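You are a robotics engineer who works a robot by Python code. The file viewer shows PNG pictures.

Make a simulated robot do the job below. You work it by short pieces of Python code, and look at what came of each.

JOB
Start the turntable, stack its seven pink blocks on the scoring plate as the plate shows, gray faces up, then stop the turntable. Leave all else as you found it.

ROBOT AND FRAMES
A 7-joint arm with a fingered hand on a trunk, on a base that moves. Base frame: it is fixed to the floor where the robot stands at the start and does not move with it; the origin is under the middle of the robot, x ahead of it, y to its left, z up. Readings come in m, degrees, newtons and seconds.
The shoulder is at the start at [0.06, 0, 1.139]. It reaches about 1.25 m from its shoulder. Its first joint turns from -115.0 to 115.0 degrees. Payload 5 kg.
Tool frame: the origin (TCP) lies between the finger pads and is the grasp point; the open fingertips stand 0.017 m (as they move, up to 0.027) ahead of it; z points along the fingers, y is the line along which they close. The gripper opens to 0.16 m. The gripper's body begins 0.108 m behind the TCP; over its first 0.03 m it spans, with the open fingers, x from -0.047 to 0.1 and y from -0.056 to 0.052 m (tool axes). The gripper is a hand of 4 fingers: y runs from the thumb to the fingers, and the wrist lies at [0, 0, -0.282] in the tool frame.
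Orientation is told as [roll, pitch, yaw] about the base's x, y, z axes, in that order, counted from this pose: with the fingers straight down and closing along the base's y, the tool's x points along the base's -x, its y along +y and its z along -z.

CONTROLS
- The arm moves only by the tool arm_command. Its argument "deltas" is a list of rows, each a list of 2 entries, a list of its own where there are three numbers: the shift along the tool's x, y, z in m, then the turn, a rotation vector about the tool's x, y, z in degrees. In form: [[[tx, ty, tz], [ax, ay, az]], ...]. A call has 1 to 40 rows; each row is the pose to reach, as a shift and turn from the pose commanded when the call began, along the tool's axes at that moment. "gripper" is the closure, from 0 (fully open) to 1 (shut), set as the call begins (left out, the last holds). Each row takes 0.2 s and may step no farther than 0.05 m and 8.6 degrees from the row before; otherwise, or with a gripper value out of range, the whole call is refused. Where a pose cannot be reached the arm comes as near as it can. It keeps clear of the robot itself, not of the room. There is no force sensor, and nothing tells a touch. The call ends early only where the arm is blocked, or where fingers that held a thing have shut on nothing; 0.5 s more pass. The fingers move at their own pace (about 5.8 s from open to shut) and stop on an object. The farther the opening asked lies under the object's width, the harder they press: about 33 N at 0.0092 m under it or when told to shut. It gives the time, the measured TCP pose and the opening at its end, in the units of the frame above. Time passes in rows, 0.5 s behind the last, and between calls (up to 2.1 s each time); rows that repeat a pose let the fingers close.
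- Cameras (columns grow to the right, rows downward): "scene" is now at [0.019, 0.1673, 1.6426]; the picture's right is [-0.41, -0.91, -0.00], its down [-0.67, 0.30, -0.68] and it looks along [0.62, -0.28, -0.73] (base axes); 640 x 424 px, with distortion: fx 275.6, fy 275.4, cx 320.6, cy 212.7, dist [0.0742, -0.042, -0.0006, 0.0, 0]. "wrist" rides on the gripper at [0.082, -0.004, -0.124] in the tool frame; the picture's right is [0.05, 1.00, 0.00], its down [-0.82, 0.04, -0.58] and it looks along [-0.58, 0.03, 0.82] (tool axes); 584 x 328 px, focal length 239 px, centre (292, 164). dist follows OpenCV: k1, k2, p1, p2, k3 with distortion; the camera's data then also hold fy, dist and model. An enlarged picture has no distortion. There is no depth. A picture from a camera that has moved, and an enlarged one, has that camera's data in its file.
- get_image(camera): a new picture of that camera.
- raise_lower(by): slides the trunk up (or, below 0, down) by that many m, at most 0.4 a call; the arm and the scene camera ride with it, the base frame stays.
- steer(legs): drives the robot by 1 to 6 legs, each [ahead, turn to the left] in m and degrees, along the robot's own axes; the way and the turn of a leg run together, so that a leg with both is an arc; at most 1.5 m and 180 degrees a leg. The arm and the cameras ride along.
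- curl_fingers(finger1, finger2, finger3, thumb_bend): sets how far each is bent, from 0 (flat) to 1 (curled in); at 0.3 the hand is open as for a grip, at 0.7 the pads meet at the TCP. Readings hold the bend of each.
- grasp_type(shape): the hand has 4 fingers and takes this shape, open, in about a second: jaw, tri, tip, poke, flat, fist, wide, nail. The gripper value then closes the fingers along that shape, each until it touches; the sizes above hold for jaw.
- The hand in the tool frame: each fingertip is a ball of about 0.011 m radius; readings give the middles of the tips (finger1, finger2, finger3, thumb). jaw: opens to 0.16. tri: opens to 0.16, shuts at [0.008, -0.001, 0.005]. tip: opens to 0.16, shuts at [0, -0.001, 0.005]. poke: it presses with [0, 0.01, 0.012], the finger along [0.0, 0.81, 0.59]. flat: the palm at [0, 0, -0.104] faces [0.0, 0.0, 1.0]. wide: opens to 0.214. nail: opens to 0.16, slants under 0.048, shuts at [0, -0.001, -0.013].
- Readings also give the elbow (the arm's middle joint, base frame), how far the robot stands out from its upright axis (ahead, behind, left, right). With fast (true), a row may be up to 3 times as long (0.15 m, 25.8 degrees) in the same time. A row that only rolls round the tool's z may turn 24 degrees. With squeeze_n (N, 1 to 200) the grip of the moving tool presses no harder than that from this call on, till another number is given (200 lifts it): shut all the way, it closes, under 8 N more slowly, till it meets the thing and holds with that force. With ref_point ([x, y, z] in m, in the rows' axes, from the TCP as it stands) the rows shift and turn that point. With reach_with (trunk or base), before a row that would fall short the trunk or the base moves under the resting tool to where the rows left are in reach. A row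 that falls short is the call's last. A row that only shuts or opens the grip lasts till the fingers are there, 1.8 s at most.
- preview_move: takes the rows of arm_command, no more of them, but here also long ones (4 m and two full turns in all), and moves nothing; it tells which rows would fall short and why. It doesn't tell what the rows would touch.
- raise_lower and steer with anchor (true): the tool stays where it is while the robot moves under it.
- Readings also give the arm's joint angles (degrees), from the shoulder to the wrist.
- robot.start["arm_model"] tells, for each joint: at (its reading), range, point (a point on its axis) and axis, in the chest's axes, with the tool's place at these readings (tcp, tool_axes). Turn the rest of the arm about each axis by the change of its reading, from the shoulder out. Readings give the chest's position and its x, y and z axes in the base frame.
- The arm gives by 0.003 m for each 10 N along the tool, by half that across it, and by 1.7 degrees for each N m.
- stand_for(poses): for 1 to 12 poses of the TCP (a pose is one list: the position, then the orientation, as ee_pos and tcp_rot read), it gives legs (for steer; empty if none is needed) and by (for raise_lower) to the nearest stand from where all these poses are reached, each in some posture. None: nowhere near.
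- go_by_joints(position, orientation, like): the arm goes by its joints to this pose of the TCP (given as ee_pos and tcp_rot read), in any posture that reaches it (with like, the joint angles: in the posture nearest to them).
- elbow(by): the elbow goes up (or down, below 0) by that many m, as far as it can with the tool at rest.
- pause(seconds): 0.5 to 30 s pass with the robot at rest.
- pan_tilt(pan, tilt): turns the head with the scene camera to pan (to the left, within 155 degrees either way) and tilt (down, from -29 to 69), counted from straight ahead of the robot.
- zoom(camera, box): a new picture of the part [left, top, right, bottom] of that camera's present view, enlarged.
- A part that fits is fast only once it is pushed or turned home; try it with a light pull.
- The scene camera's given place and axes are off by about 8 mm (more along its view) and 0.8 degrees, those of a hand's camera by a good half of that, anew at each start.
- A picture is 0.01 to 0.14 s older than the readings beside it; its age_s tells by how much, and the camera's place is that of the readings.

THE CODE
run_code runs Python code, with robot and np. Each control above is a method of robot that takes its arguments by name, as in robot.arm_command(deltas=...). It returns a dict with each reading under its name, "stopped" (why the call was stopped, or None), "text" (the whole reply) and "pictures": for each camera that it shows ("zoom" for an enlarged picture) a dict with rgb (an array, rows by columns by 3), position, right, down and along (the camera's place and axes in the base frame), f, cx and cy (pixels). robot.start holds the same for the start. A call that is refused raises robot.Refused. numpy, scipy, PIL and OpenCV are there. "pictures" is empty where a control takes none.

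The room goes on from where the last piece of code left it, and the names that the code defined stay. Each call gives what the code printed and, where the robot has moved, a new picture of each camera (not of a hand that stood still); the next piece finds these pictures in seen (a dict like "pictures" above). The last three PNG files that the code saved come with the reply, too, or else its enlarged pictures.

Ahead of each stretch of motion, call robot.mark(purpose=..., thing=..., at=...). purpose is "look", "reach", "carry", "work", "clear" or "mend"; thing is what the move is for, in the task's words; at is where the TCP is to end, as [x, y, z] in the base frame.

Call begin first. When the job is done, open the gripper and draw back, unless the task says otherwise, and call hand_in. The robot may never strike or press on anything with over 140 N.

Request:
begin()

```text
The code runs in /workdir/runs/start0.
t: 0.0
ee_pos: [0.5256, -0.4231, 1.1146]
tcp_rot: [0.0, 0.0, 0.0]
finger_gap: 0.1603
shape: jaw
bend: [0.3, 0.3, 0.3, 0.3]
fingertips: [[0.0305, 0.0907, 0.0059], [0.0, 0.0899, 0.0073], [-0.0302, 0.0893, 0.0076], [0.0001, -0.0918, 0.0041]]
joint angles: [59.9, 21.1, 22.2, 100.7, -9.1, 60.0, -124.5]
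elbow: [0.1823, -0.1805, 1.5919]
trunk travel left (down, up): [-0.494, 0.496]
robot x, y, heading: [-0.0016, 0.0028, -0.2]
stands out: [0.592, 0.31, 0.35, 0.531]
chest position: [-0.0, 0.0008, 1.1409]
chest axes: [[1.0, 0.0, -0.0001], [0.0, 1.0, 0.0001], [0.0001, -0.0001, 1.0]]
head pan, tilt: [-24.4, 47.1]
at 0 s; pictures: scene, wrist
```

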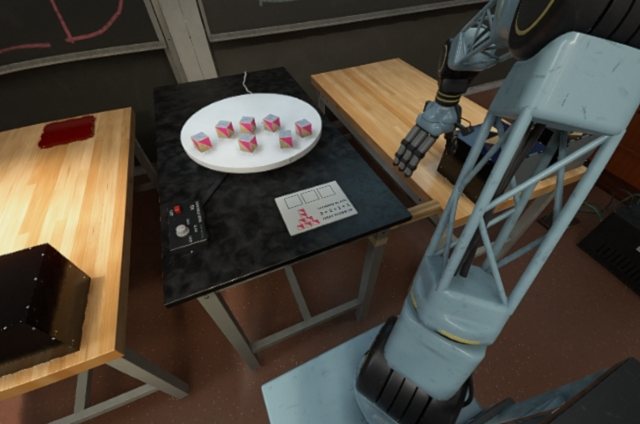

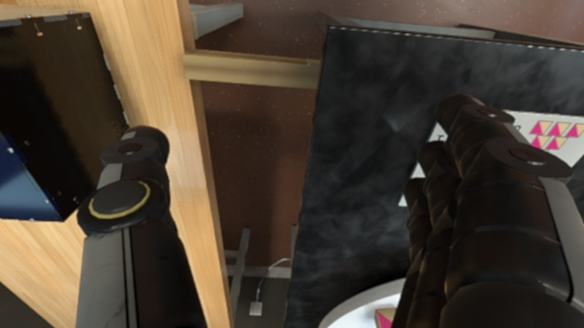

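```python
from PIL import Image
import cv2, json
print(robot.start.keys())
print(robot.start['arm_model'])
for k,v in robot.start['pictures'].items():
    print(k,{a:b for a,b in v.items() if a!='rgb'})
def save(p,name):
    Image.fromarray(p['rgb']).save(name)
Z={}
for n,b in dict(plate=[265,170,370,245],box=[150,190,230,260],tt=[170,85,330,185]).items():
    r=robot.zoom(camera='scene',box=b)
    Z[n]=r['pictures']['zoom']; save(Z[n],n+'.png')
    print(n,Z[n]['rgb'].shape,{a:b for a,b in Z[n].items() if a!='rgb'})
```

```text
dict_keys(['stopped', 'text', 't', 'ee_pos', 'tcp_rot', 'finger_gap', 'shape', 'bend', 'fingertips', 'joint angles', 'elbow', 'trunk travel left (down, up)', 'robot x, y, heading', 'stands out', 'chest position', 'chest axes', 'head pan, tilt', 'pictures', 'arm_model'])
{'at': [59.87, 21.12, 22.21, 100.68, -9.06, 59.95, -124.45], 'range': [[-112.0, 112.0], [-18.0, 155.0], [-147.0, 147.0], [2.0, 147.0], [-164.0, 164.0], [-115.0, 115.0], [-172.0, 172.0]], 'point': [[0.0599, 0.0001, -0.0999], [0.0599, 0.0001, 0.0001], [0.087, -0.0465, 0.1398], [0.1831, -0.1795, 0.4514], [0.3021, -0.2694, 0.4145], [0.5257, -0.4229, 0.2576], [0.5257, -0.4229, 0.1876]], 'axis': [[0.0001, -0.0001, -1.0], [0.8649, 0.502, 0.0], [0.1808, -0.3115, 0.9329], [0.6237, 0.7697, 0.1361], [0.7138, -0.4898, -0.5006], [0.5658, 0.8246, -0.0001], [0.0, -0.0001, -1.0]], 'slides': [False, False, False, False, False, False, False], 'tcp': [0.5257, -0.4229, -0.0241], 'tool_axes': [[-1.0, 0.0, 0.0], [0.0, 1.0, -0.0001], [0.0, -0.0001, -1.0]]}
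scene {'position': array([0.019 , 0.1673, 1.6426]), 'right': array([-4.130e-01, -9.107e-01, -1.000e-04]), 'down': array([-0.6675,  0.3028, -0.6803]), 'along': array([ 0.6196, -0.2809, -0.733 ]), 'f': 275.6, 'cx': 320.6, 'cy': 212.7, 'fy': 275.4, 'dist': array([ 0.0742, -0.042 , -0.0006,  0.    ,  0.    ]), 'model': 'radial', 'age_s': 0.036}
wrist {'position': array([ 0.4454, -0.4282,  1.2394]), 'right': array([-5.120e-02,  9.987e-01, -2.000e-04]), 'down': array([0.8158, 0.0419, 0.5769]), 'along': array([ 0.5761,  0.0294, -0.8168]), 'f': 239.3, 'cx': 292.0, 'cy': 164.0, 'age_s': 0.019}
plate (422, 640, 3) {'position': array([0.019 , 0.1673, 1.6426]), 'right': array([-4.130e-01, -9.107e-01, -1.000e-04]), 'down': array([-0.6675,  0.3028, -0.6803]), 'along': array([ 0.6196, -0.2809, -0.733 ]), 'f': 1553.4, 'cx': 337.3, 'cy': 240.5, 'age_s': 0.036}
box (422, 640, 3) {'position': array([0.019 , 0.1673, 1.6426]), 'right': array([-4.130e-01, -9.107e-01, -1.000e-04]), 'down': array([-0.6675,  0.3028, -0.6803]), 'along': array([ 0.6196, -0.2809, -0.733 ]), 'f': 1676.5, 'cx': 1100.8, 'cy': 136.8, 'age_s': 0.036}
tt (422, 640, 3) {'position': array([0.019 , 0.1673, 1.6426]), 'right': array([-4.130e-01, -9.107e-01, -1.000e-04]), 'down': array([-0.6675,  0.3028, -0.6803]), 'along': array([ 0.6196, -0.2809, -0.733 ]), 'f': 1121.4, 'cx': 601.6, 'cy': 522.6, 'age_s': 0.036}
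at 0 s; pictures: plate.png, box.png, tt.png
```

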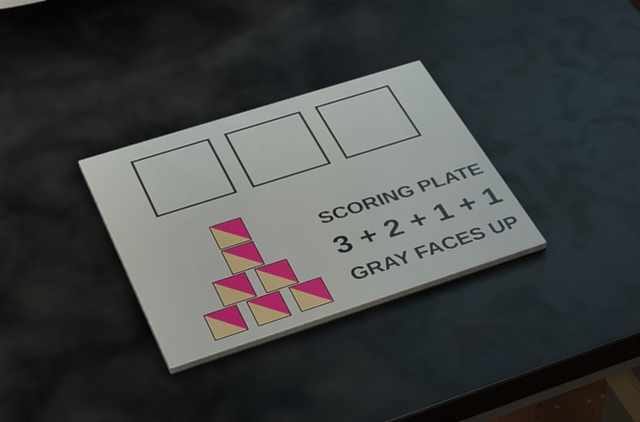

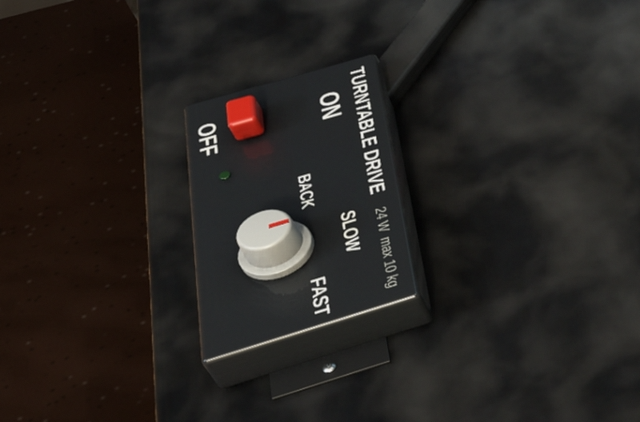

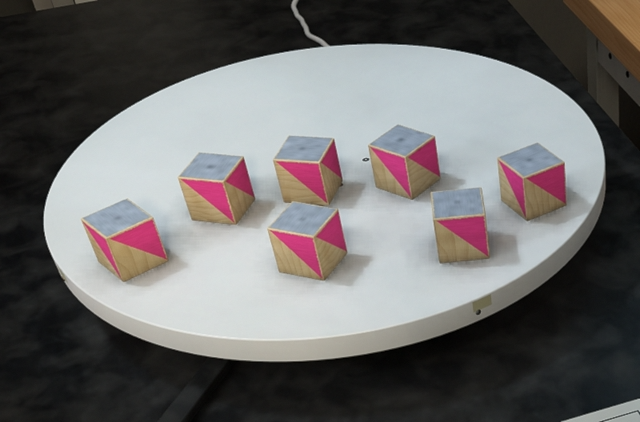

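```python
def zoom(cam,b,name=None):
    r=robot.zoom(camera=cam,box=b); p=r['pictures']['zoom']; p['t']=r.get('t')
    if name: save(p,name+'.png'); Z[name]=p
    return p
p=zoom('scene',[165,198,201,222],'sw')
p=zoom('wrist',[400,90,584,220],'wplate')
p=zoom('wrist',[290,0,584,165],'wtable')
print({a:b for a,b in p.items() if a!='rgb'}, p['rgb'].shape)
r=robot.get_image(camera='scene'); print(r['text'])
```

```text
{'position': array([ 0.4454, -0.4282,  1.2394]), 'right': array([-5.120e-02,  9.987e-01, -2.000e-04]), 'down': array([0.8158, 0.0419, 0.5769]), 'along': array([ 0.5761,  0.0294, -0.8168]), 'f': 475.4, 'cx': 4.0, 'cy': 325.8, 'age_s': 0.019, 't': None} (328, 584, 3)
taken
at 0 s; pictures: sw.png, wplate.png, wtable.png
```

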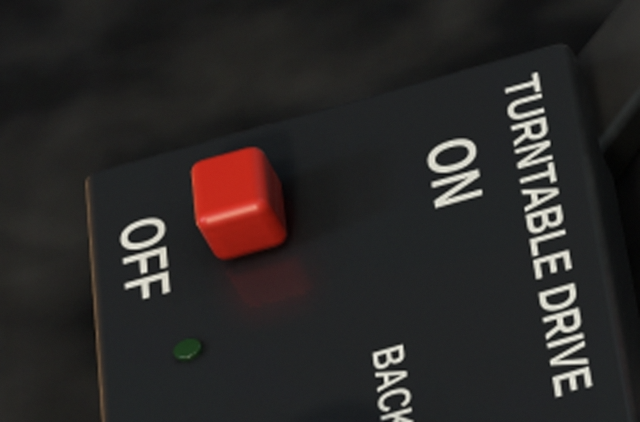

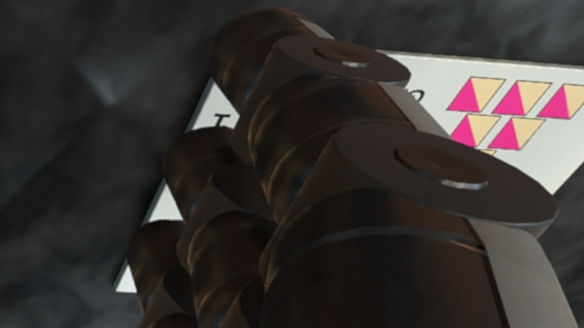

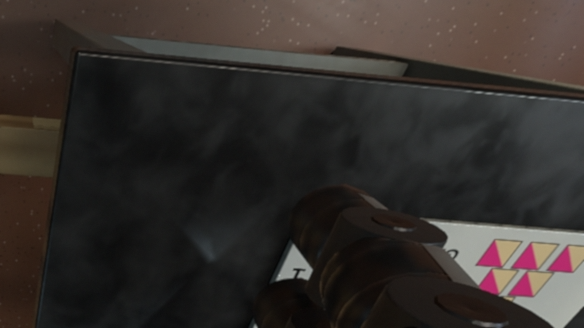

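```python
def ray(p,u,v):
    if 'dist' in p and p.get('dist') is not None:
        K=np.array([[p['f'],0,p['cx']],[0,p.get('fy',p['f']),p['cy']],[0,0,1]])
        x,y=cv2.undistortPoints(np.array([[[u,v]]],float),K,np.array(p['dist'],float))[0,0]
    else:
        x=(u-p['cx'])/p['f']; y=(v-p['cy'])/p['f']
    d=p['along']+x*p['right']+y*p['down']
    return np.array(p['position'],float), d/np.linalg.norm(d)
def onz(p,u,v,z):
    o,d=ray(p,u,v); return o+d*(z-o[2])/d[2]
def tri(*obs):
    A=np.zeros((3,3));b=np.zeros(3);R=[]
    for p,u,v in obs:
        o,d=ray(p,u,v); M=np.eye(3)-np.outer(d,d); A+=M; b+=M@o; R.append((o,M))
    X=np.linalg.solve(A,b)
    return X,[float(np.linalg.norm(M@(X-o))) for o,M in R]
def proj(p,X):
    X=np.atleast_2d(X)-p['position']
    z=X@p['along']; x=X@p['right']/z; y=X@p['down']/z
    if p.get('dist') is not None:
        k1,k2,p1,p2,k3=p['dist']; r2=x*x+y*y; s=1+k1*r2+k2*r2**2+k3*r2**3
        x,y=x*s+2*p1*x*y+p2*(r2+2*x*x), y*s+p1*(r2+2*y*y)+2*p2*x*y
    return np.c_[p['f']*x+p['cx'],p.get('fy',p['f'])*y+p['cy']]
np.set_printoptions(precision=4,suppress=True,linewidth=150)
print(tri((Z['plate'],420,61),(Z['wplate'],115,291)))
print(tri((Z['plate'],334,302),(Z['wplate'],470,77)))
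print(tri((Z['plate'],292,316),(Z['wplate'],516,81)))
p=zoom('scene',[380,195,450,240],'corner')
p=zoom('scene',[140,55,430,320],'table')
```

```text
(array([ 0.7423, -0.2245,  0.937 ]), [0.0029741579760455407, 0.0029741579760453832])
(array([ 0.57  , -0.081 ,  0.9359]), [0.001120051969636403, 0.0011200519696364587])
(array([ 0.571 , -0.0539,  0.9355]), [0.0008919699337005528, 0.000891969933700668])
at 0 s; pictures: corner.png, table.png
```

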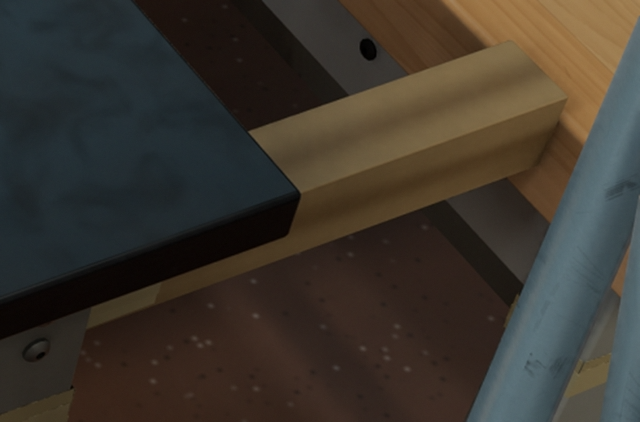

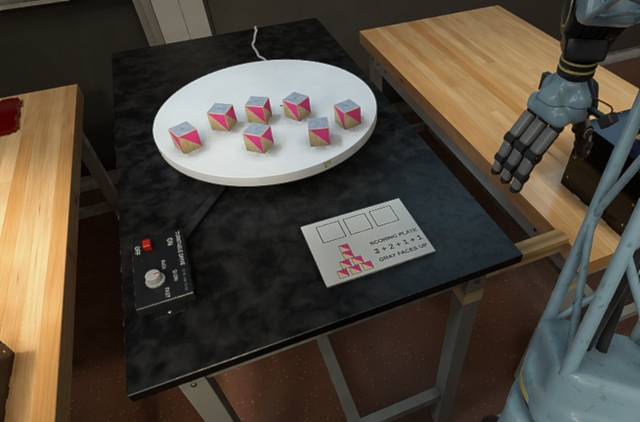

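```python
print('corner',tri((Z['corner'],299,195),(Z['wtable'],77,52)))
zt=0.936
P=Z['plate']
for n,uv in dict(pl=[(79,161),(420,61),(546,243),(169,369)],s1=[(132,161),(210,139),(236,192),(157,216)],s2=[(225,134),(301,112),(330,163),(253,187)],s3=[(315,107),(389,86),(421,135),(347,158)]).items():
    X=np.array([onz(P,*q,zt) for q in uv]); print(n,X[:,:2].tolist().__repr__() if 0 else X[:,:2].ravel(),X.mean(0),np.linalg.norm(X-np.roll(X,1,0),axis=1))
T=Z['table']
print([onz(T,*q,0.931) for q in [(113,53),(316,18),(522,254),(127,395)]])
B=Z['box']
for z in (0.931,0.96,0.97,0.98):
    print(z,[onz(B,*q,z)[:2] for q in [(186,106),(377,56),(415,295),(203,362),(430,322),(220,388),(241,108),(263,230)]])
from scipy.optimize import least_squares
tt=Z['tt']
rim=[(44,215),(100,137),(200,77),(300,49),(400,44),(500,62),(580,110),(605,165),(580,226),(500,288),(400,326),(280,341),(150,322),(70,272)]
for z in (0.97,0.99,1.01):
    X=np.array([onz(tt,*q,z) for q in rim])
    s=least_squares(lambda c:np.linalg.norm(X[:,:2]-c[:2],axis=1)-c[2],[1,0,.3]); print(z,s.x,np.abs(s.fun).max(),onz(tt,366,159,z))
    X=np.array([onz(tt,*q,z+.05) for q in [(432,190),(481,187),(485,215),(434,219)]]); print(np.linalg.norm(X-np.roll(X,1,0),axis=1),X[2],X[3],onz(tt,489,258,z),onz(tt,439,263,z))
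```

```text
corner (array([ 0.4722, -0.3857,  0.9354]), [0.0009350081446026126, 0.00093500814460262])
pl [ 0.7502  0.0206  0.7476 -0.2261  0.5609 -0.2204  0.5643  0.0266] [ 0.6558 -0.0998  0.936 ] [0.1859 0.2467 0.1867 0.247 ]
s1 [ 0.7359 -0.0109  0.7343 -0.0647  0.6815 -0.062   0.6824 -0.0088] [ 0.7085 -0.0366  0.936 ] [0.0536 0.0538 0.0529 0.0532]
s2 [ 0.7347 -0.0755  0.7337 -0.1299  0.6809 -0.1276  0.6812 -0.0736] [ 0.7076 -0.1016  0.936 ] [0.0535 0.0545 0.0528 0.054 ]
s3 [ 0.7344 -0.1405  0.7329 -0.1952  0.6802 -0.1933  0.6806 -0.1396] [ 0.707  -0.1672  0.936 ] [0.0538 0.0547 0.0528 0.0537]
[array([1.9234, 0.365 , 0.931 ]), array([ 1.9369, -0.4294,  0.931 ]), array([ 0.4794, -0.3895,  0.931 ]), array([0.491 , 0.4088, 0.931 ])]
0.931 [array([0.8657, 0.3752]), array([0.8626, 0.2666]), array([0.6667, 0.2746]), array([0.6674, 0.3809]), array([0.6452, 0.2703]), array([0.6468, 0.3744]), array([0.8506, 0.3458]), array([0.7473, 0.3437])]
0.96 [array([0.8312, 0.3667]), array([0.8282, 0.2625]), array([0.6403, 0.2702]), array([0.641 , 0.3722]), array([0.6197, 0.2661]), array([0.6212, 0.3659]), array([0.8167, 0.3386]), array([0.7176, 0.3365])]
0.97 [array([0.8193, 0.3638]), array([0.8164, 0.2611]), array([0.6312, 0.2687]), array([0.6319, 0.3692]), array([0.6109, 0.2646]), array([0.6124, 0.363 ]), array([0.805, 0.336]), array([0.7074, 0.334 ])]
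0.98 [array([0.8074, 0.3609]), array([0.8045, 0.2597]), array([0.6221, 0.2672]), array([0.6227, 0.3662]), array([0.6021, 0.2632]), array([0.6036, 0.3601]), array([0.7933, 0.3335]), array([0.6972, 0.3315])]
0.97 [ 1.2262 -0.0411  0.3168] 0.01419638821081498 [ 1.2303 -0.0791  0.97  ]
[0.0558 0.0511 0.0543 0.0516] [ 0.9826 -0.1395  1.02  ] [ 0.997 -0.09   1.02 ] [ 0.9807 -0.1392  0.97  ] [ 0.9937 -0.0886  0.97  ]
0.99 [ 1.1903 -0.0349  0.3074] 0.01377425344658767 [ 1.1943 -0.0718  0.99  ]
[0.054  0.0495 0.0526 0.0499] [ 0.9516 -0.1297  1.04  ] [ 0.9655 -0.0817  1.04  ] [ 0.9521 -0.1301  0.99  ] [ 0.9647 -0.081   0.99  ]
1.01 [ 1.1544 -0.0287  0.2979] 0.013352112160965879 [ 1.1583 -0.0645  1.01  ]
[0.0522 0.0478 0.0508 0.0483] [ 0.9207 -0.1198  1.06  ] [ 0.9341 -0.0734  1.06  ] [ 0.9235 -0.121   1.01  ] [ 0.9358 -0.0734  1.01  ]
at 0 s; pictures: none, as the robot has not moved
```

```python
def avgzoom(cam,b,n=4):
    ps=[zoom(cam,b) for i in range(n)]
    p=dict(ps[0]); p['rgb']=np.mean([q['rgb'] for q in ps],0).round().astype(np.uint8); return p
a=Z['sw']['rgb'].astype(float)
Image.fromarray(np.clip((cv2.GaussianBlur(a,(0,0),1.5)-15)*7,0,255).astype(np.uint8)).save('sw2.png')
p=zoom('scene',[190,250,420,424],'floor')
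Image.fromarray((255*(p['rgb']/255.)**0.6).astype(np.uint8)).save('floor.png')
p=zoom('wrist',[300,255,430,328],'wtt')
```

```text
at 0 s; pictures: sw2.png, floor.png, wtt.png
```

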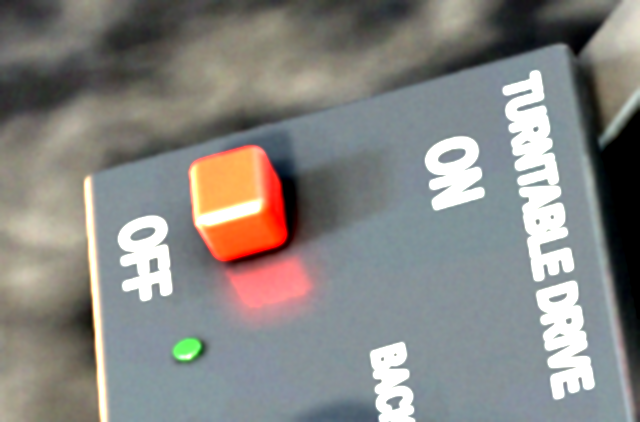

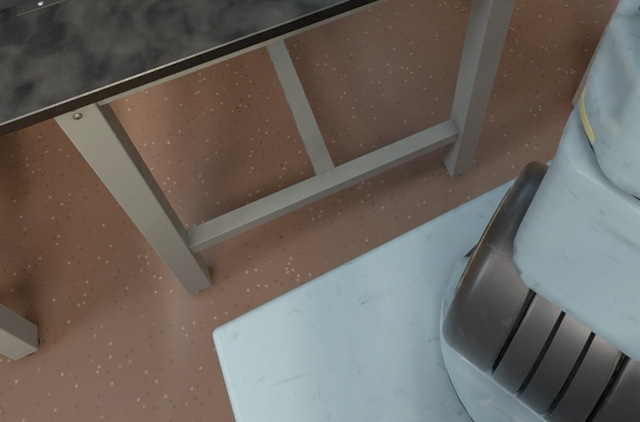

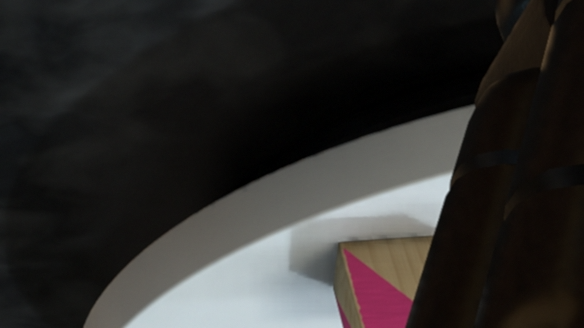

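```python
print(tri((Z['tt'],566,204),(Z['wtt'],338,243)))
F=Z['floor']
print('legs',onz(F,192,294,0),onz(F,211,286,0),onz(F,452,177,0),onz(F,470,170,0))
for z in (0.2,0.25,0.3,0.35,0.4): print(z,onz(F,214,331,z),onz(F,510,182,z))
p=zoom('scene',[185,110,245,160],'bA')
p=zoom('scene',[228,108,294,158],'bB')
p=zoom('scene',[260,108,320,153],'bC')
```

```text
(array([ 0.9779, -0.2267,  1.008 ]), [0.004570225278140265, 0.0045702252781404055])
legs [0.5268 0.3264 0.    ] [0.525 0.285 0.   ] [ 0.5156 -0.3052  0.    ] [ 0.5124 -0.353   0.    ]
0.2 [0.3893 0.2865 0.2   ] [ 0.3961 -0.3527  0.2   ]
0.25 [0.3765 0.2824 0.25  ] [ 0.383  -0.3347  0.25  ]
0.3 [0.3637 0.2782 0.3   ] [ 0.3699 -0.3167  0.3   ]
0.35 [0.3508 0.2741 0.35  ] [ 0.3569 -0.2986  0.35  ]
0.4 [0.338 0.27  0.4  ] [ 0.3438 -0.2806  0.4   ]
at 0 s; pictures: bA.png, bB.png, bC.png
```

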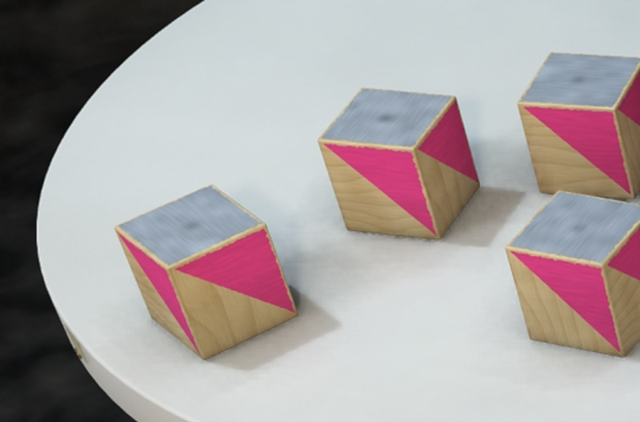

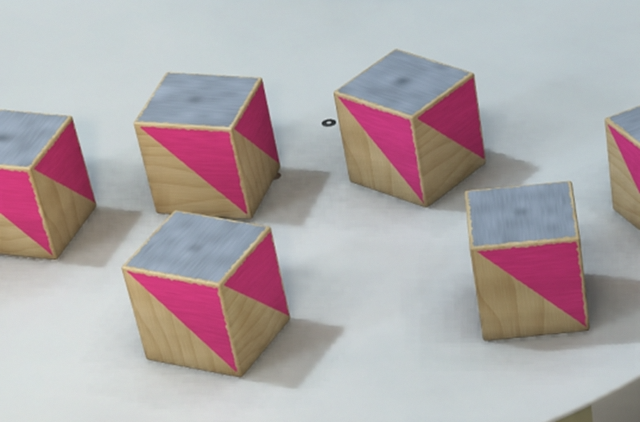

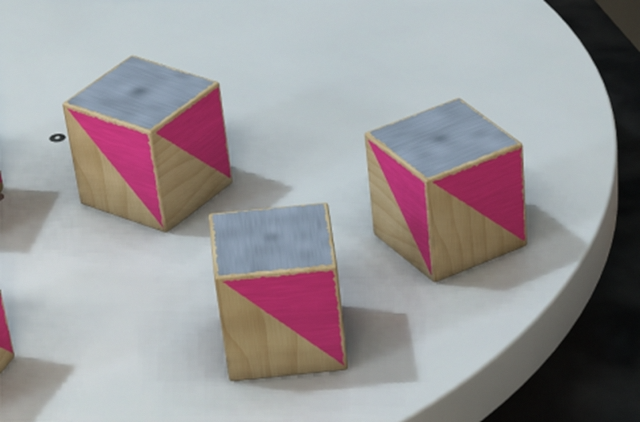

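```python
ZT=1.005
tops={ 'A':('bA',[(115,228),(214,184),(266,224),(169,269)],{3:(204,359),2:(298,314)}),
 'B':('bA',[(318,141),(361,88),(456,96),(415,149)],{0:(347,231),3:(440,239),2:(480,186)}),
 'C':('bB',[(135,124),(166,72),(262,77),(232,129)],{0:(153,212),3:(251,218)}),
 'D':('bB',[(122,267),(175,210),(271,225),(221,283)],{0:(146,358),3:(241,376),2:(290,318)}),
 'E':('bB',[(334,92),(397,49),(474,73),(414,117)],{0:(348,181),3:(427,207),2:(486,162)}),
 'F':('bC',[(209,213),(328,203),(335,267),(215,278)],{3:(229,380),2:(347,369)}),
 'G':('bC',[(365,134),(459,98),(523,143),(428,181)],{0:(373,231),3:(434,281),2:(526,243)})}
def cube(x,y,z0,psi,s):
    a=np.radians(psi+45+90*np.arange(4)); r=s/np.sqrt(2)
    b=np.c_[x+r*np.cos(a),y+r*np.sin(a),np.full(4,z0)]
    return np.vstack([b+[0,0,s],b])
B0={}
for n,(im,tp,bt) in tops.items():
    p=Z[im]; X=np.array([onz(p,*q,ZT+.05) for q in tp]); c=X.mean(0)
    psi=np.degrees(np.arctan2(*(X[0]-c)[1::-1]))-45
    idx=[0,3,2,1]
    def f(v):
        U=proj(p,cube(v[0],v[1],ZT,v[2],v[3]))
        return np.r_[(U[idx]-tp).ravel(),np.ravel([U[4+idx[k]]-q for k,q in bt.items()])]
    s=least_squares(f,[c[0],c[1],psi,.05],x_scale=[.01,.01,5,.005]); B0[n]=s.x
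    print(n,s.x[:2],s.x[2]%90,s.x[3],np.abs(s.fun).max())
C0=onz(Z['bB'],329,123,ZT);print(C0)
for n,v in B0.items(): d=v[:2]-C0[:2]; print(n,np.hypot(*d),np.degrees(np.arctan2(d[1],d[0]))%360, sorted([(round(float(np.linalg.norm(v[:2]-w[:2])),3),m) for m,w in B0.items() if m!=n])[:3])
g=Z['tt']['rgb'].astype(float).mean(2)
pts=[]
for u in range(60,600,20):
    col=g[:,u]; v=np.argmax((col>150)&(np.roll(col,-8)>170)&(np.roll(col,-15)>170)); pts.append((u,v))
for v in range(130,220,15):
    row=g[v]; pts.append((np.argmax(row>130),v))
pts+= [(280,341),(400,326)]
X=np.array([onz(tt,*q,ZT) for q in pts])
s=least_squares(lambda c:np.linalg.norm(X[:,:2]-c[:2],axis=1)-c[2],[1,0,.3],loss='soft_l1',f_scale=.002); print(s.x,s.fun)
```

```text
A [1.0708 0.1996] 21.368114675129863 0.04879255802576063 2.070803583006068
B [1.1284 0.0991] 55.674290922253704 0.049361935840521245 1.3542787005922037
C [1.1255 0.0045] 58.53137786419669 0.04939755556550239 2.089724368612565
D [0.9962 0.0375] 48.4118215827306 0.049409857277416744 1.5254391986368319
E [ 1.0999 -0.0935] 34.98158783923866 0.04955674456745294 1.1939634268736086
F [ 0.9602 -0.1057] 74.38599615665507 0.049573861127127 1.8067790947281424
G [ 1.0075 -0.2015] 12.396424364733683 0.049350530745872125 1.8267442705991925
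[ 1.166  -0.0659  1.005 ]
A 0.28204622558448755 109.7180694372983 [(0.116, 'B'), (0.178, 'D'), (0.203, 'C')]
B 0.16925970846728333 102.84346249804238 [(0.095, 'C'), (0.116, 'A'), (0.146, 'D')]
C 0.08128296121558624 119.91419806221461 [(0.095, 'B'), (0.101, 'E'), (0.133, 'D')]
D 0.19879009629297875 148.6412337121284 [(0.133, 'C'), (0.146, 'B'), (0.148, 'F')]
E 0.07164852701753645 202.59791122182054 [(0.101, 'C'), (0.14, 'F'), (0.142, 'G')]
F 0.2096071631846391 190.9296830367342 [(0.107, 'G'), (0.14, 'E'), (0.148, 'D')]
G 0.2085750821840866 220.54743117670262 [(0.107, 'F'), (0.142, 'E'), (0.237, 'C')]
[ 1.1632 -0.033   0.303 ] [ 0.0009 -0.0007 -0.001  -0.0017 -0.0017 -0.0021 -0.0016 -0.0004 -0.0016 -0.0004  0.0005  0.0008  0.0005  0.0229  0.0003  0.0005  0.0028  0.0015
  0.0024  0.0029  0.0005  0.0008 -0.0007 -0.0011 -0.0018 -0.0031 -0.006  -0.0006 -0.0007 -0.0002  0.0004  0.001   0.0025  0.0038 -0.0003]
at 0 s; pictures: none, as the robot has not moved
```

```python
from scipy.spatial.transform import Rotation as Rot, Slerp
R0=np.diag([-1.,1,-1])
def rpy2R(rpy): return Rot.from_euler('xyz',rpy,degrees=True).as_matrix()@R0
def R2rpy(R): return Rot.from_matrix(R@R0.T).as_euler('xyz',degrees=True)
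robot.mark(purpose='reach',thing='turntable switch',at=[0.80,0.336,0.985])
r=robot.steer(legs=[[0.09,0]]); print(r['text'])
r=robot.grasp_type(shape='tip'); print(r['text'])
last=r
```

```text
t: 1.2
ee_pos: [0.6155, -0.4212, 1.1158]
tcp_rot: [0.0, 0.0, 0.1]
finger_gap: 0.1603
shape: jaw
bend: [0.3, 0.3, 0.3, 0.3]
fingertips: [[0.0305, 0.0907, 0.0059], [0.0, 0.0899, 0.0073], [-0.0302, 0.0893, 0.0076], [0.0001, -0.0918, 0.0041]]
joint angles: [59.9, 21.1, 22.2, 100.6, -9.1, 60.0, -124.4]
elbow: [0.2752, -0.1799, 1.5906]
trunk travel left (down, up): [-0.494, 0.496]
robot x, y, heading: [0.0934, 0.0011, 0.2]
stands out: [0.59, 0.31, 0.35, 0.531]
chest position: [0.0911, 0.0006, 1.1392]
chest axes: [[1.0, 0.003, 0.001], [-0.003, 1.0, 0.0], [-0.001, 0.0, 1.0]]
head pan, tilt: [-24.4, 47.1]
t: 2.1
ee_pos: [0.6172, -0.4209, 1.1155]
tcp_rot: [0.0, 0.0, 0.2]
finger_gap: 0.1603
shape: tip
bend: [0.03, 0.3, 0.03, 0.27]
fingertips: [[0.0301, 0.1218, -0.013], [0.0, 0.0899, 0.0073], [-0.0303, 0.1217, -0.013], [-0.0001, -0.0931, 0.0042]]
joint angles: [59.9, 21.1, 22.2, 100.7, -9.0, 60.0, -124.5]
elbow: [0.2752, -0.1799, 1.5906]
trunk travel left (down, up): [-0.494, 0.496]
robot x, y, heading: [0.0935, 0.0011, 0.2]
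stands out: [0.591, 0.31, 0.35, 0.532]
chest position: [0.0907, 0.001, 1.1395]
chest axes: [[1.0, 0.003, -0.0001], [-0.003, 1.0, 0.0001], [0.0001, -0.0001, 1.0]]
head pan, tilt: [-24.4, 47.1]
at 2 s; pictures: scene, wrist
```

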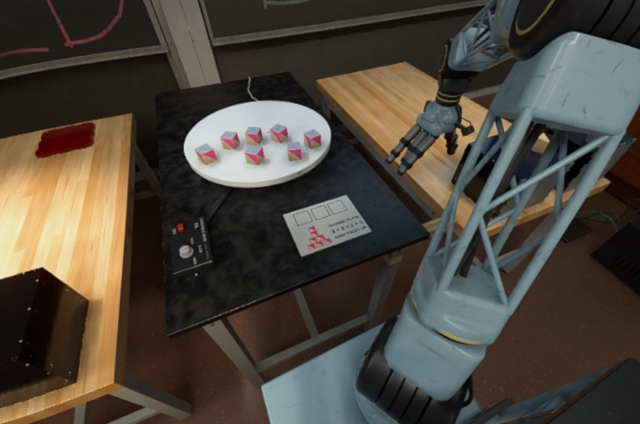

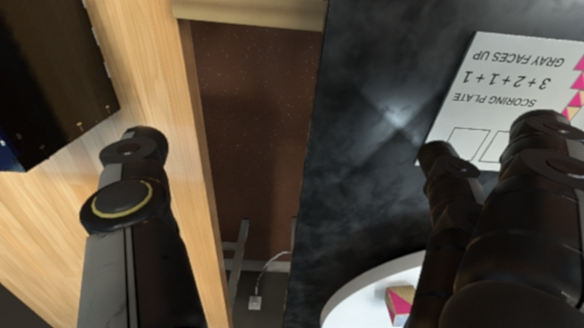

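```python
S=seen['scene']; print({a:b for a,b in S.items() if a!='rgb'})
def zat(cam,X,w,name=None,base=None):
    base=base or robot.get_image(camera=cam)['pictures'][cam]
    H,W=base['rgb'].shape[:2]; h=w*H/W
    u,v=proj(base,np.array(X,float))[0]
    l=float(np.clip(u-w/2,0,W-w)); t=float(np.clip(v-h/2,0,H-h))
    return zoom(cam,[l,t,l+w,t+h],name)
zat('scene',[0.655,-0.1,0.936],115,'s_plate');zat('scene',[0.707,-0.1,0.936],80,'s_sq')
zat('scene',[0.73,0.32,0.96],105,'s_box');zat('scene',[0.81,0.32,0.965],50,'s_sw')
for n,v in B0.items(): zat('scene',[v[0],v[1],1.03],60,'s_'+n)
zat('scene',[1.13,-0.033,1.0],165,'s_tt')
Z['w0']=seen['wrist']; zoom('wrist',[350,30,584,175],'w0_plate'); zoom('wrist',[320,250,458,328],'w0_G')
Pc=np.array(last['ee_pos']); Rc=rpy2R(last['tcp_rot'])
LOG=[]
def rows(poses):
    return [[(Rc.T@(p-Pc)).tolist(),Rot.from_matrix(Rc.T@R).as_rotvec(degrees=True).tolist()] for p,R in poses]
def go(poses,**kw):
    global Pc,Rc,last
    r=robot.arm_command(deltas=rows(poses),**kw); last=r
    Pc,Rc=np.array(poses[-1][0]),np.array(poses[-1][1])
    e=np.array(r['ee_pos'])-Pc; er=Rot.from_matrix(rpy2R(r['tcp_rot'])@Rc.T).as_rotvec(degrees=True)
    LOG.append((r['t'],Pc.copy(),Rc.copy(),e,er))
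    print('t',r['t'],'pos',r['ee_pos'],'rot',r['tcp_rot'],'gap',r['finger_gap'],'err',e,er.round(2),'stopped',r['stopped'])
    return r
def line(p0,R_0,p1,R_1,v=0.04,w=7.0,n=None,ease=True):
    p0=np.array(p0,float);p1=np.array(p1,float)
    rv=Rot.from_matrix(R_1@R_0.T).as_rotvec(); k=1.2 if ease else 1
    if n is None: n=max(1,int(np.ceil(k*max(np.linalg.norm(p1-p0)/v,np.degrees(np.linalg.norm(rv))/w))))
    s=np.arange(1,n+1)/n
    if ease: s=0.4*s+0.6*(3*s**2-2*s**3)
    return [(p0+(p1-p0)*a,Rot.from_rotvec(rv*a).as_matrix()@R_0) for a in s]
def gv(gap): return float(np.clip(1-gap/0.16,0,1))
hov=np.array([0.80,0.336,1.05])
mid=np.array([0.68,-0.10,1.115])
print(robot.preview_move(deltas=rows([(mid,R0),(hov,R0)]))['text'])
r=go(line(Pc,Rc,mid,R0),gripper=gv(0.10)); print(r['text'])
Z['w1']=r['pictures']['wrist']
```

```text
{'position': array([0.1091, 0.1676, 1.6426]), 'right': array([-0.4103, -0.912 , -0.0001]), 'down': array([-0.6685,  0.3008, -0.6802]), 'along': array([ 0.6204, -0.279 , -0.733 ]), 'f': 275.6, 'cx': 320.6, 'cy': 212.7, 'fy': 275.4, 'dist': array([ 0.0742, -0.042 , -0.0006,  0.    ,  0.    ]), 'model': 'radial', 'age_s': 0.036}
every row is in reach
fingertips at the last pose, as now bent (base frame): [[0.771, 0.457, 1.062], [0.801, 0.425, 1.042], [0.831, 0.457, 1.062], [0.801, 0.242, 1.045]]
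t 4.6 pos [0.6816, -0.1014, 1.1132] rot [-0.1, 0.1, 0.1] gap 0.1002 err [ 0.0016 -0.0014 -0.0018] [-0.1  0.1  0.1] stopped None
t: 4.6
ee_pos: [0.6816, -0.1014, 1.1132]
tcp_rot: [-0.1, 0.1, 0.1]
finger_gap: 0.1002
shape: tip
bend: [0.02, 0.45, 0.02, 0.45]
fingertips: [[0.03, 0.1233, -0.0133], [-0.0003, 0.0603, 0.0051], [-0.0304, 0.1231, -0.013], [-0.0005, -0.0629, 0.0046]]
joint angles: [37.6, 12.3, 30.1, 113.8, -7.6, 55.8, -93.7]
elbow: [0.2749, -0.0697, 1.619]
joints allow a turn about the tool's z of: [270.0, -130.0]
trunk travel left (down, up): [-0.494, 0.496]
robot x, y, heading: [0.0934, 0.0011, 0.2]
stands out: [0.645, 0.31, 0.35, 0.35]
chest position: [0.0908, 0.001, 1.1394]
chest axes: [[1.0, 0.003, -0.0001], [-0.003, 1.0, 0.0001], [0.0001, -0.0001, 1.0]]
head pan, tilt: [-24.4, 47.1]
Traceback (most recent call last):
  File "code9", line 38, in <module>
    Z['w1']=r['pictures']['wrist']
            ~~~~~~~~~~~~~^^^^^^^^^
KeyError: 'wrist'
at 5 s; pictures: scene, wrist, s_tt.png, w0_plate.png, w0_G.png
```

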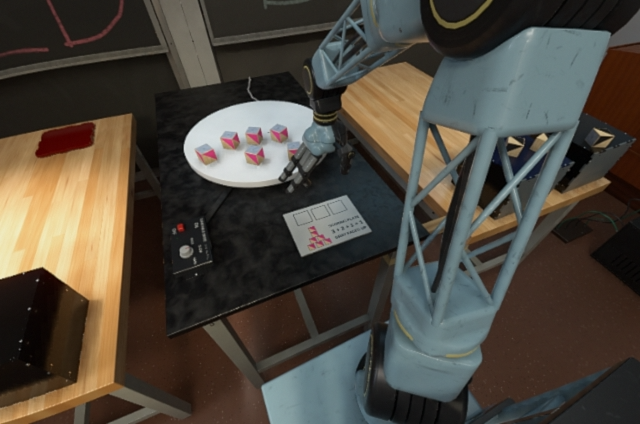

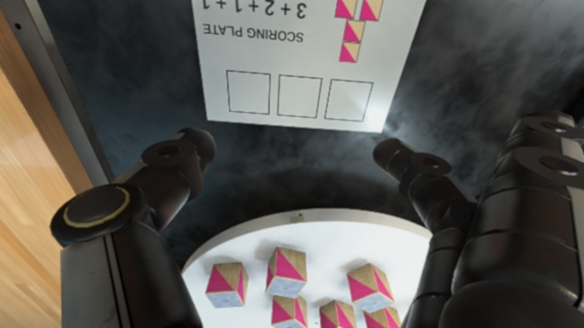

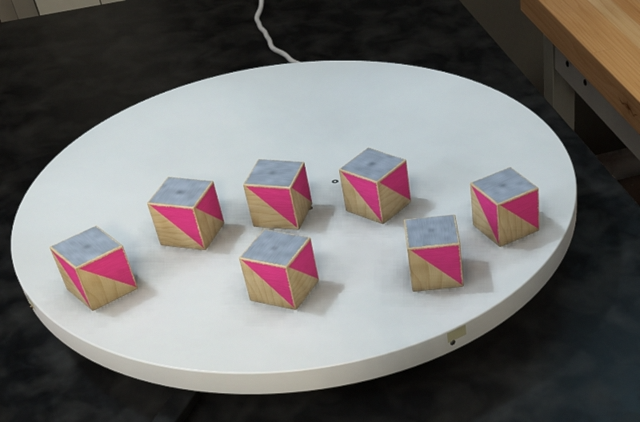

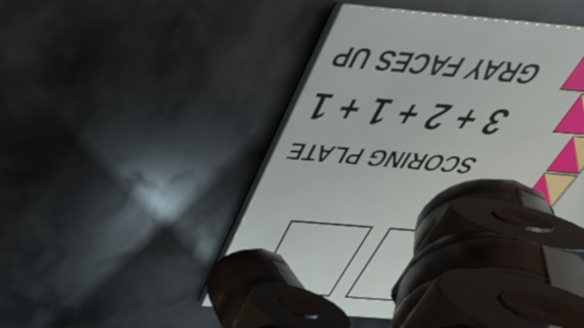

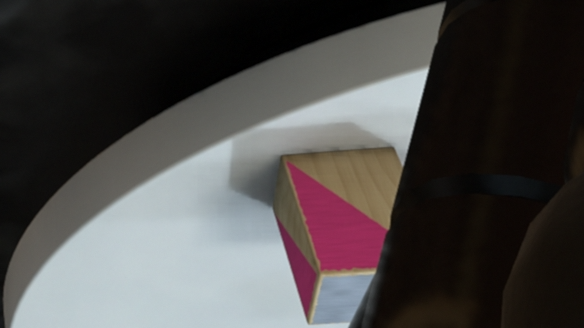

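```python
Z['w1']=seen['wrist']; print({a:b for a,b in Z['w1'].items() if a!='rgb'})
POSE={'w1':(Pc.copy(),Rc.copy(),last)}
zoom('scene',[265,140,340,200],'s1_hand')
zoom('wrist',[180,0,430,140],'w1_plate'); zoom('wrist',[190,205,410,328],'w1_blocks')
save(Z['s_plate'],'s_plate.png')
```

```text
{'position': array([ 0.6004, -0.1056,  1.2389]), 'right': array([-0.0541,  0.9985, -0.0014]), 'down': array([0.8151, 0.045 , 0.5776]), 'along': array([ 0.5768,  0.0301, -0.8163]), 'f': 239.3, 'cx': 292.0, 'cy': 164.0, 'age_s': 0.027}
at 5 s; pictures: w1_plate.png, w1_blocks.png, s_plate.png
```

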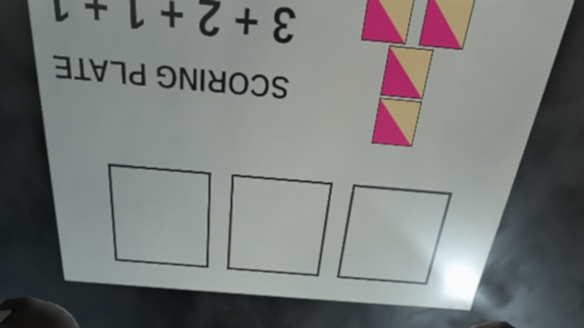

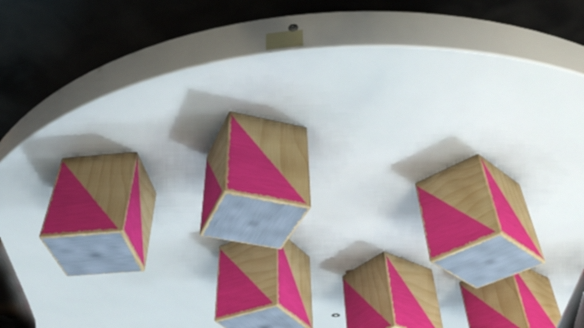

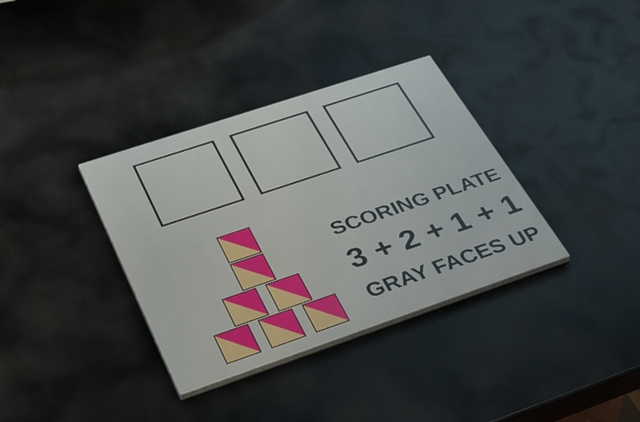

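```python
hov=np.array([0.805,0.336,1.045])
r=go(line(Pc,Rc,hov,R0),gripper=gv(0.045)); print(r['fingertips'],r['joint angles'])
```

```text
t 7.9 pos [0.8059, 0.3334, 1.0438] rot [-0.1, 0.1, 0.2] gap 0.0451 err [ 0.0009 -0.0026 -0.0012] [-0.1  0.1  0.2] stopped None
[[0.0297, 0.1244, -0.0144], [-0.0002, 0.0326, 0.0056], [-0.0299, 0.1245, -0.0152], [-0.0003, -0.0345, 0.0041]] [-5.9, 38.1, 31.7, 86.5, -21.7, 61.7, -47.5]
at 8 s; pictures: scene, wrist
```

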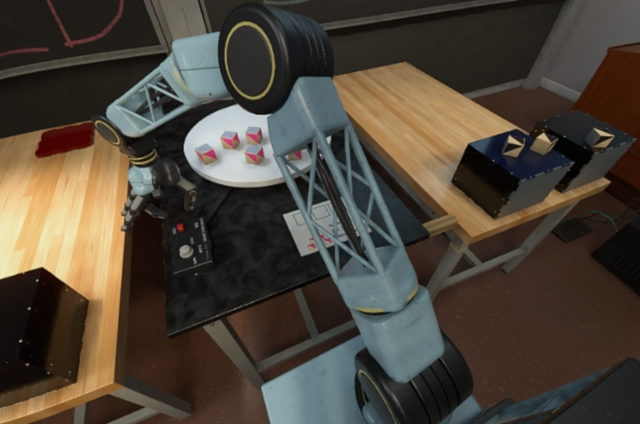

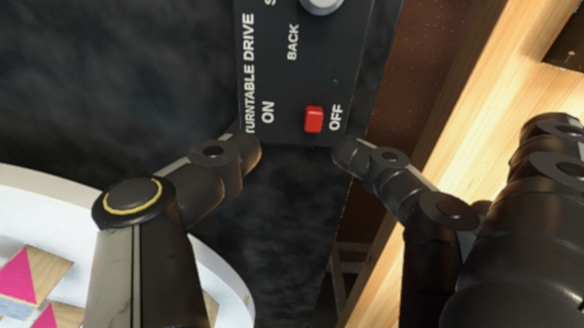

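```python
Z['w2']=seen['wrist']; POSE['w2']=(Pc.copy(),Rc.copy(),last)
zoom('wrist',[0,220,192,328],'w2_blocks'); zoom('scene',[140,175,230,235],'s2_hand')
p=zoom('wrist',[215,65,395,166],'w2_sw')
def show(p,name,gam=0.6,k=2):
    im=(255*(p['rgb']/255.)**gam).astype(np.uint8)
    Image.fromarray(cv2.resize(im,None,fx=k,fy=k,interpolation=cv2.INTER_CUBIC)).save(name+'.png')
show(Z['w2_sw'],'v1'); show(Z['s_sw'],'v2'); show(Z['s2_hand'],'v3')
print({a:b for a,b in Z['s2_hand'].items() if a!='rgb'})
```

```text
{'position': array([0.109 , 0.168 , 1.6421]), 'right': array([-0.4103, -0.912 ,  0.0002]), 'down': array([-0.6684,  0.3006, -0.6803]), 'along': array([ 0.6204, -0.2792, -0.7329]), 'f': 1955.9, 'cx': 1264.7, 'cy': 264.9, 'age_s': 0.022, 't': None}
at 8 s; pictures: v1.png, v2.png, v3.png
```

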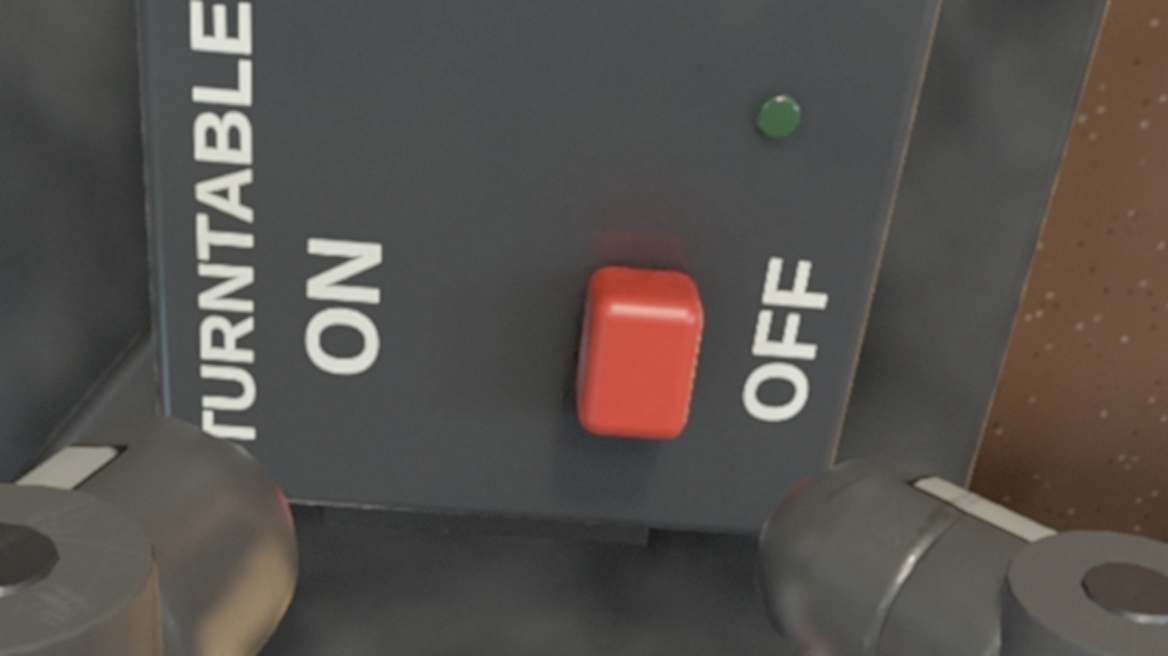

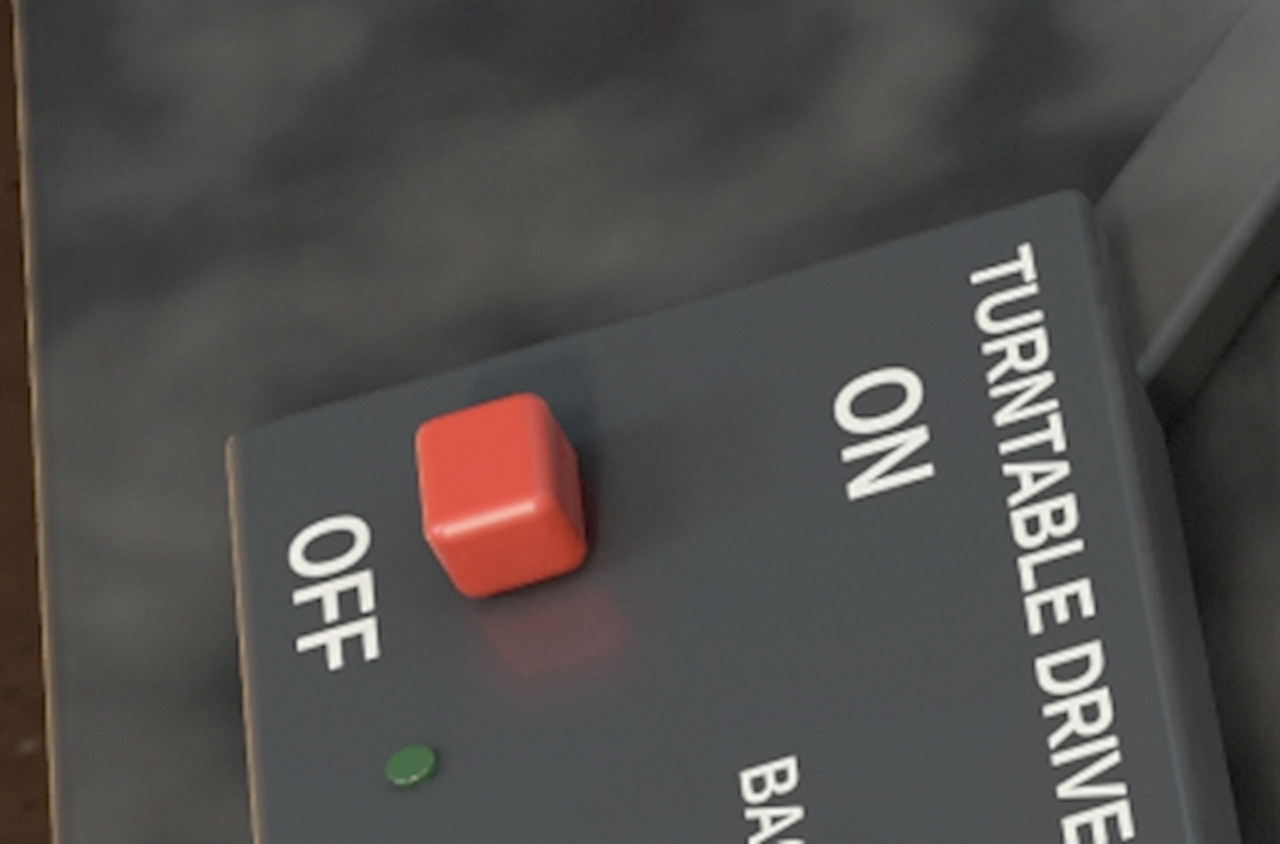

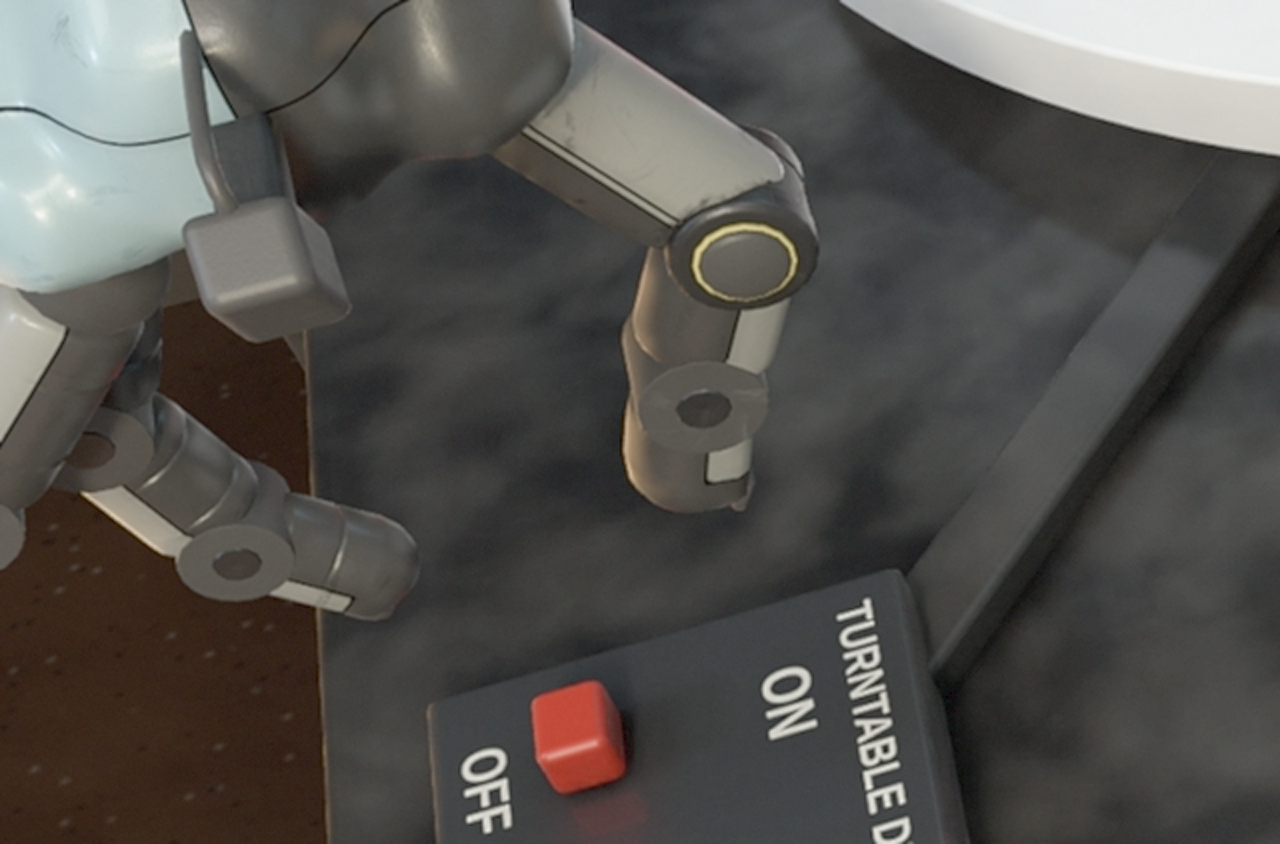

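```python
from scipy.ndimage import map_coordinates, gaussian_filter, gaussian_filter1d
FACES=[(0,1,2,3),(4,5,6,7),(0,1,5,4),(1,2,6,5),(2,3,7,6),(3,0,4,7)]
EDGES=[(i,(i+1)%4) for i in range(4)]+[(4+i,4+(i+1)%4) for i in range(4)]+[(i,i+4) for i in range(4)]
def sil(V,o):
    c=V.mean(0); vis=[(V[list(f)].mean(0)-c)@(o-V[list(f)].mean(0))>0 for f in FACES]
    return [e for e in EDGES if sum(vis[k] for k,f in enumerate(FACES) if e[0] in f and e[1] in f)==1]
def chroma(p):
    a=p['rgb'].astype(float); return gaussian_filter(a[...,0]-a[...,2],0.8)
def edgepts(p,V,rng,m=None,n=12,occ=None):
    m=chroma(p) if m is None else m; U=proj(p,V); c=U.mean(0); out=[]; H,W=m.shape
    for e in sil(V,p['position']):
        a,b=U[e[0]],U[e[1]]; d=b-a; L=np.linalg.norm(d); d/=L; nn=np.array([d[1],-d[0]])
        if nn@((a+b)/2-c)<0: nn=-nn
        s=np.arange(-rng-4,rng+4.01,0.25)
        for t in np.linspace(.12,.88,n):
            q=a+(b-a)*t
            if not(rng+4<q[0]<W-rng-4 and rng+4<q[1]<H-rng-4): continue
            if occ is not None and occ[int(q[1]),int(q[0])]: continue
            pr=np.mean([map_coordinates(m,[q[1]+o*d[1]+s*nn[1]-.5,q[0]+o*d[0]+s*nn[0]-.5],order=1) for o in (-1.5,0,1.5)],0)
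            g=-gaussian_filter1d(np.minimum(pr,60),2,order=1)*4
            ok=np.zeros(len(s),bool); ok[16:-16]=pr[32:]<16
            g=np.where(ok,g,0); k=np.argmax(g)
            if g[k]>3: out.append((e,q+s[k]*nn))
    return out
def edgeres(p,V,E):
    U=proj(p,V); a=U[[e[0] for e,q in E]]; b=U[[e[1] for e,q in E]]; q=np.array([q for e,q in E])
    d=b-a; d/=np.linalg.norm(d,axis=1)[:,None]
    return (q-a)[:,0]*d[:,1]-(q-a)[:,1]*d[:,0]
def fitcube(p,x,y,z0,psi,s,free=(0,1,3),rngs=(14,7,3),occ=None):
    v=np.array([x,y,z0,psi,s],float); free=list(free); m=chroma(p); sc=np.array([.001,.001,.001,1,.001])
    for rng in rngs:
        E=edgepts(p,cube(*v),rng,m,occ=occ)
        if len(E)<8: return v,E,99
        def f(w):
            u=v.copy(); u[free]=w; return edgeres(p,cube(*u),E)
        so=least_squares(f,v[free],x_scale=sc[free],loss='cauchy',f_scale=max(1,rng/4)); v[free]=so.x
    return v,E,float(np.median(np.abs(so.fun)))
def draw(p,Vs,name=None,E=None,k=1):
    im=cv2.resize(p['rgb'],None,fx=k,fy=k,interpolation=cv2.INTER_CUBIC).copy()
    for V in Vs:
        U=proj(p,V)*k-.5
        for e in set(sil(V,p['position'])+EDGES[:4]): cv2.line(im,tuple(int(x*16) for x in U[e[0]]),tuple(int(x*16) for x in U[e[1]]),(0,255,0),1,cv2.LINE_AA,4)
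    for e,q in (E or []): cv2.circle(im,(int(q[0]*k),int(q[1]*k)),1,(0,0,255),-1)
    if name: Image.fromarray(im).save(name+'.png')
    return im
EO=[];ims=[]
for n,v in B0.items():
    w,E,e=fitcube(Z['s_'+n],v[0],v[1],ZT,v[2],v[3],free=(0,1,3,4)); print(n,w,len(E),round(e,2)); EO.append(('s_'+n,n,E))
    if n in 'AC': ims.append(draw(Z['s_'+n],[cube(*w)],E=E)[47:375,28:612])
for im,ns in (('w1_blocks','GFD'),('w0_G','G'),('w2_blocks','D')):
    Vs=[];EE=[]
    for n in ns:
        v=B0[n]; w,E,e=fitcube(Z[im],v[0],v[1],ZT,v[2],.0495,rngs=(25,14,7,3)); print(im,n,w,len(E),round(e,2)); EO.append((im,n,E)); Vs.append(cube(*w)); EE+=E
    ims.append(draw(Z[im],Vs,E=EE))
ims.append(ims[0]*0)
Image.fromarray(np.vstack([np.hstack(ims[i:i+2]) for i in (0,2,4)])).save('v1.png')
```

```text
A [ 1.0723  0.2009  1.005  21.3064  0.0492] 64 0.38
B [ 1.13    0.0999  1.005  55.5801  0.0497] 67 0.25
C [ 1.1261  0.0053  1.005  58.4131  0.0498] 70 0.26
D [ 0.9963  0.0387  1.005  48.3186  0.0497] 71 0.22
E [ 1.1005 -0.0924  1.005  35.1969  0.0499] 72 0.21
F [  0.9608  -0.105    1.005  -15.1361   0.0499] 70 0.49
G [ 1.0076 -0.2006  1.005  11.8629  0.0499] 72 0.24
w1_blocks G [ 1.0013 -0.1903  1.005  11.0741  0.0495] 60 0.25
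w1_blocks F [  0.9575  -0.0959   1.005  -15.7106   0.0495] 58 0.22
w1_blocks D [ 0.9968  0.0471  1.005  46.6149  0.0495] 52 0.07
w0_G G [ 0.9952 -0.1953  1.005  11.9637  0.0495] 38 0.03
w2_blocks D [ 0.9947  0.0462  1.005  47.8146  0.0495] 13 0.12
at 8 s; pictures: v1.png
```

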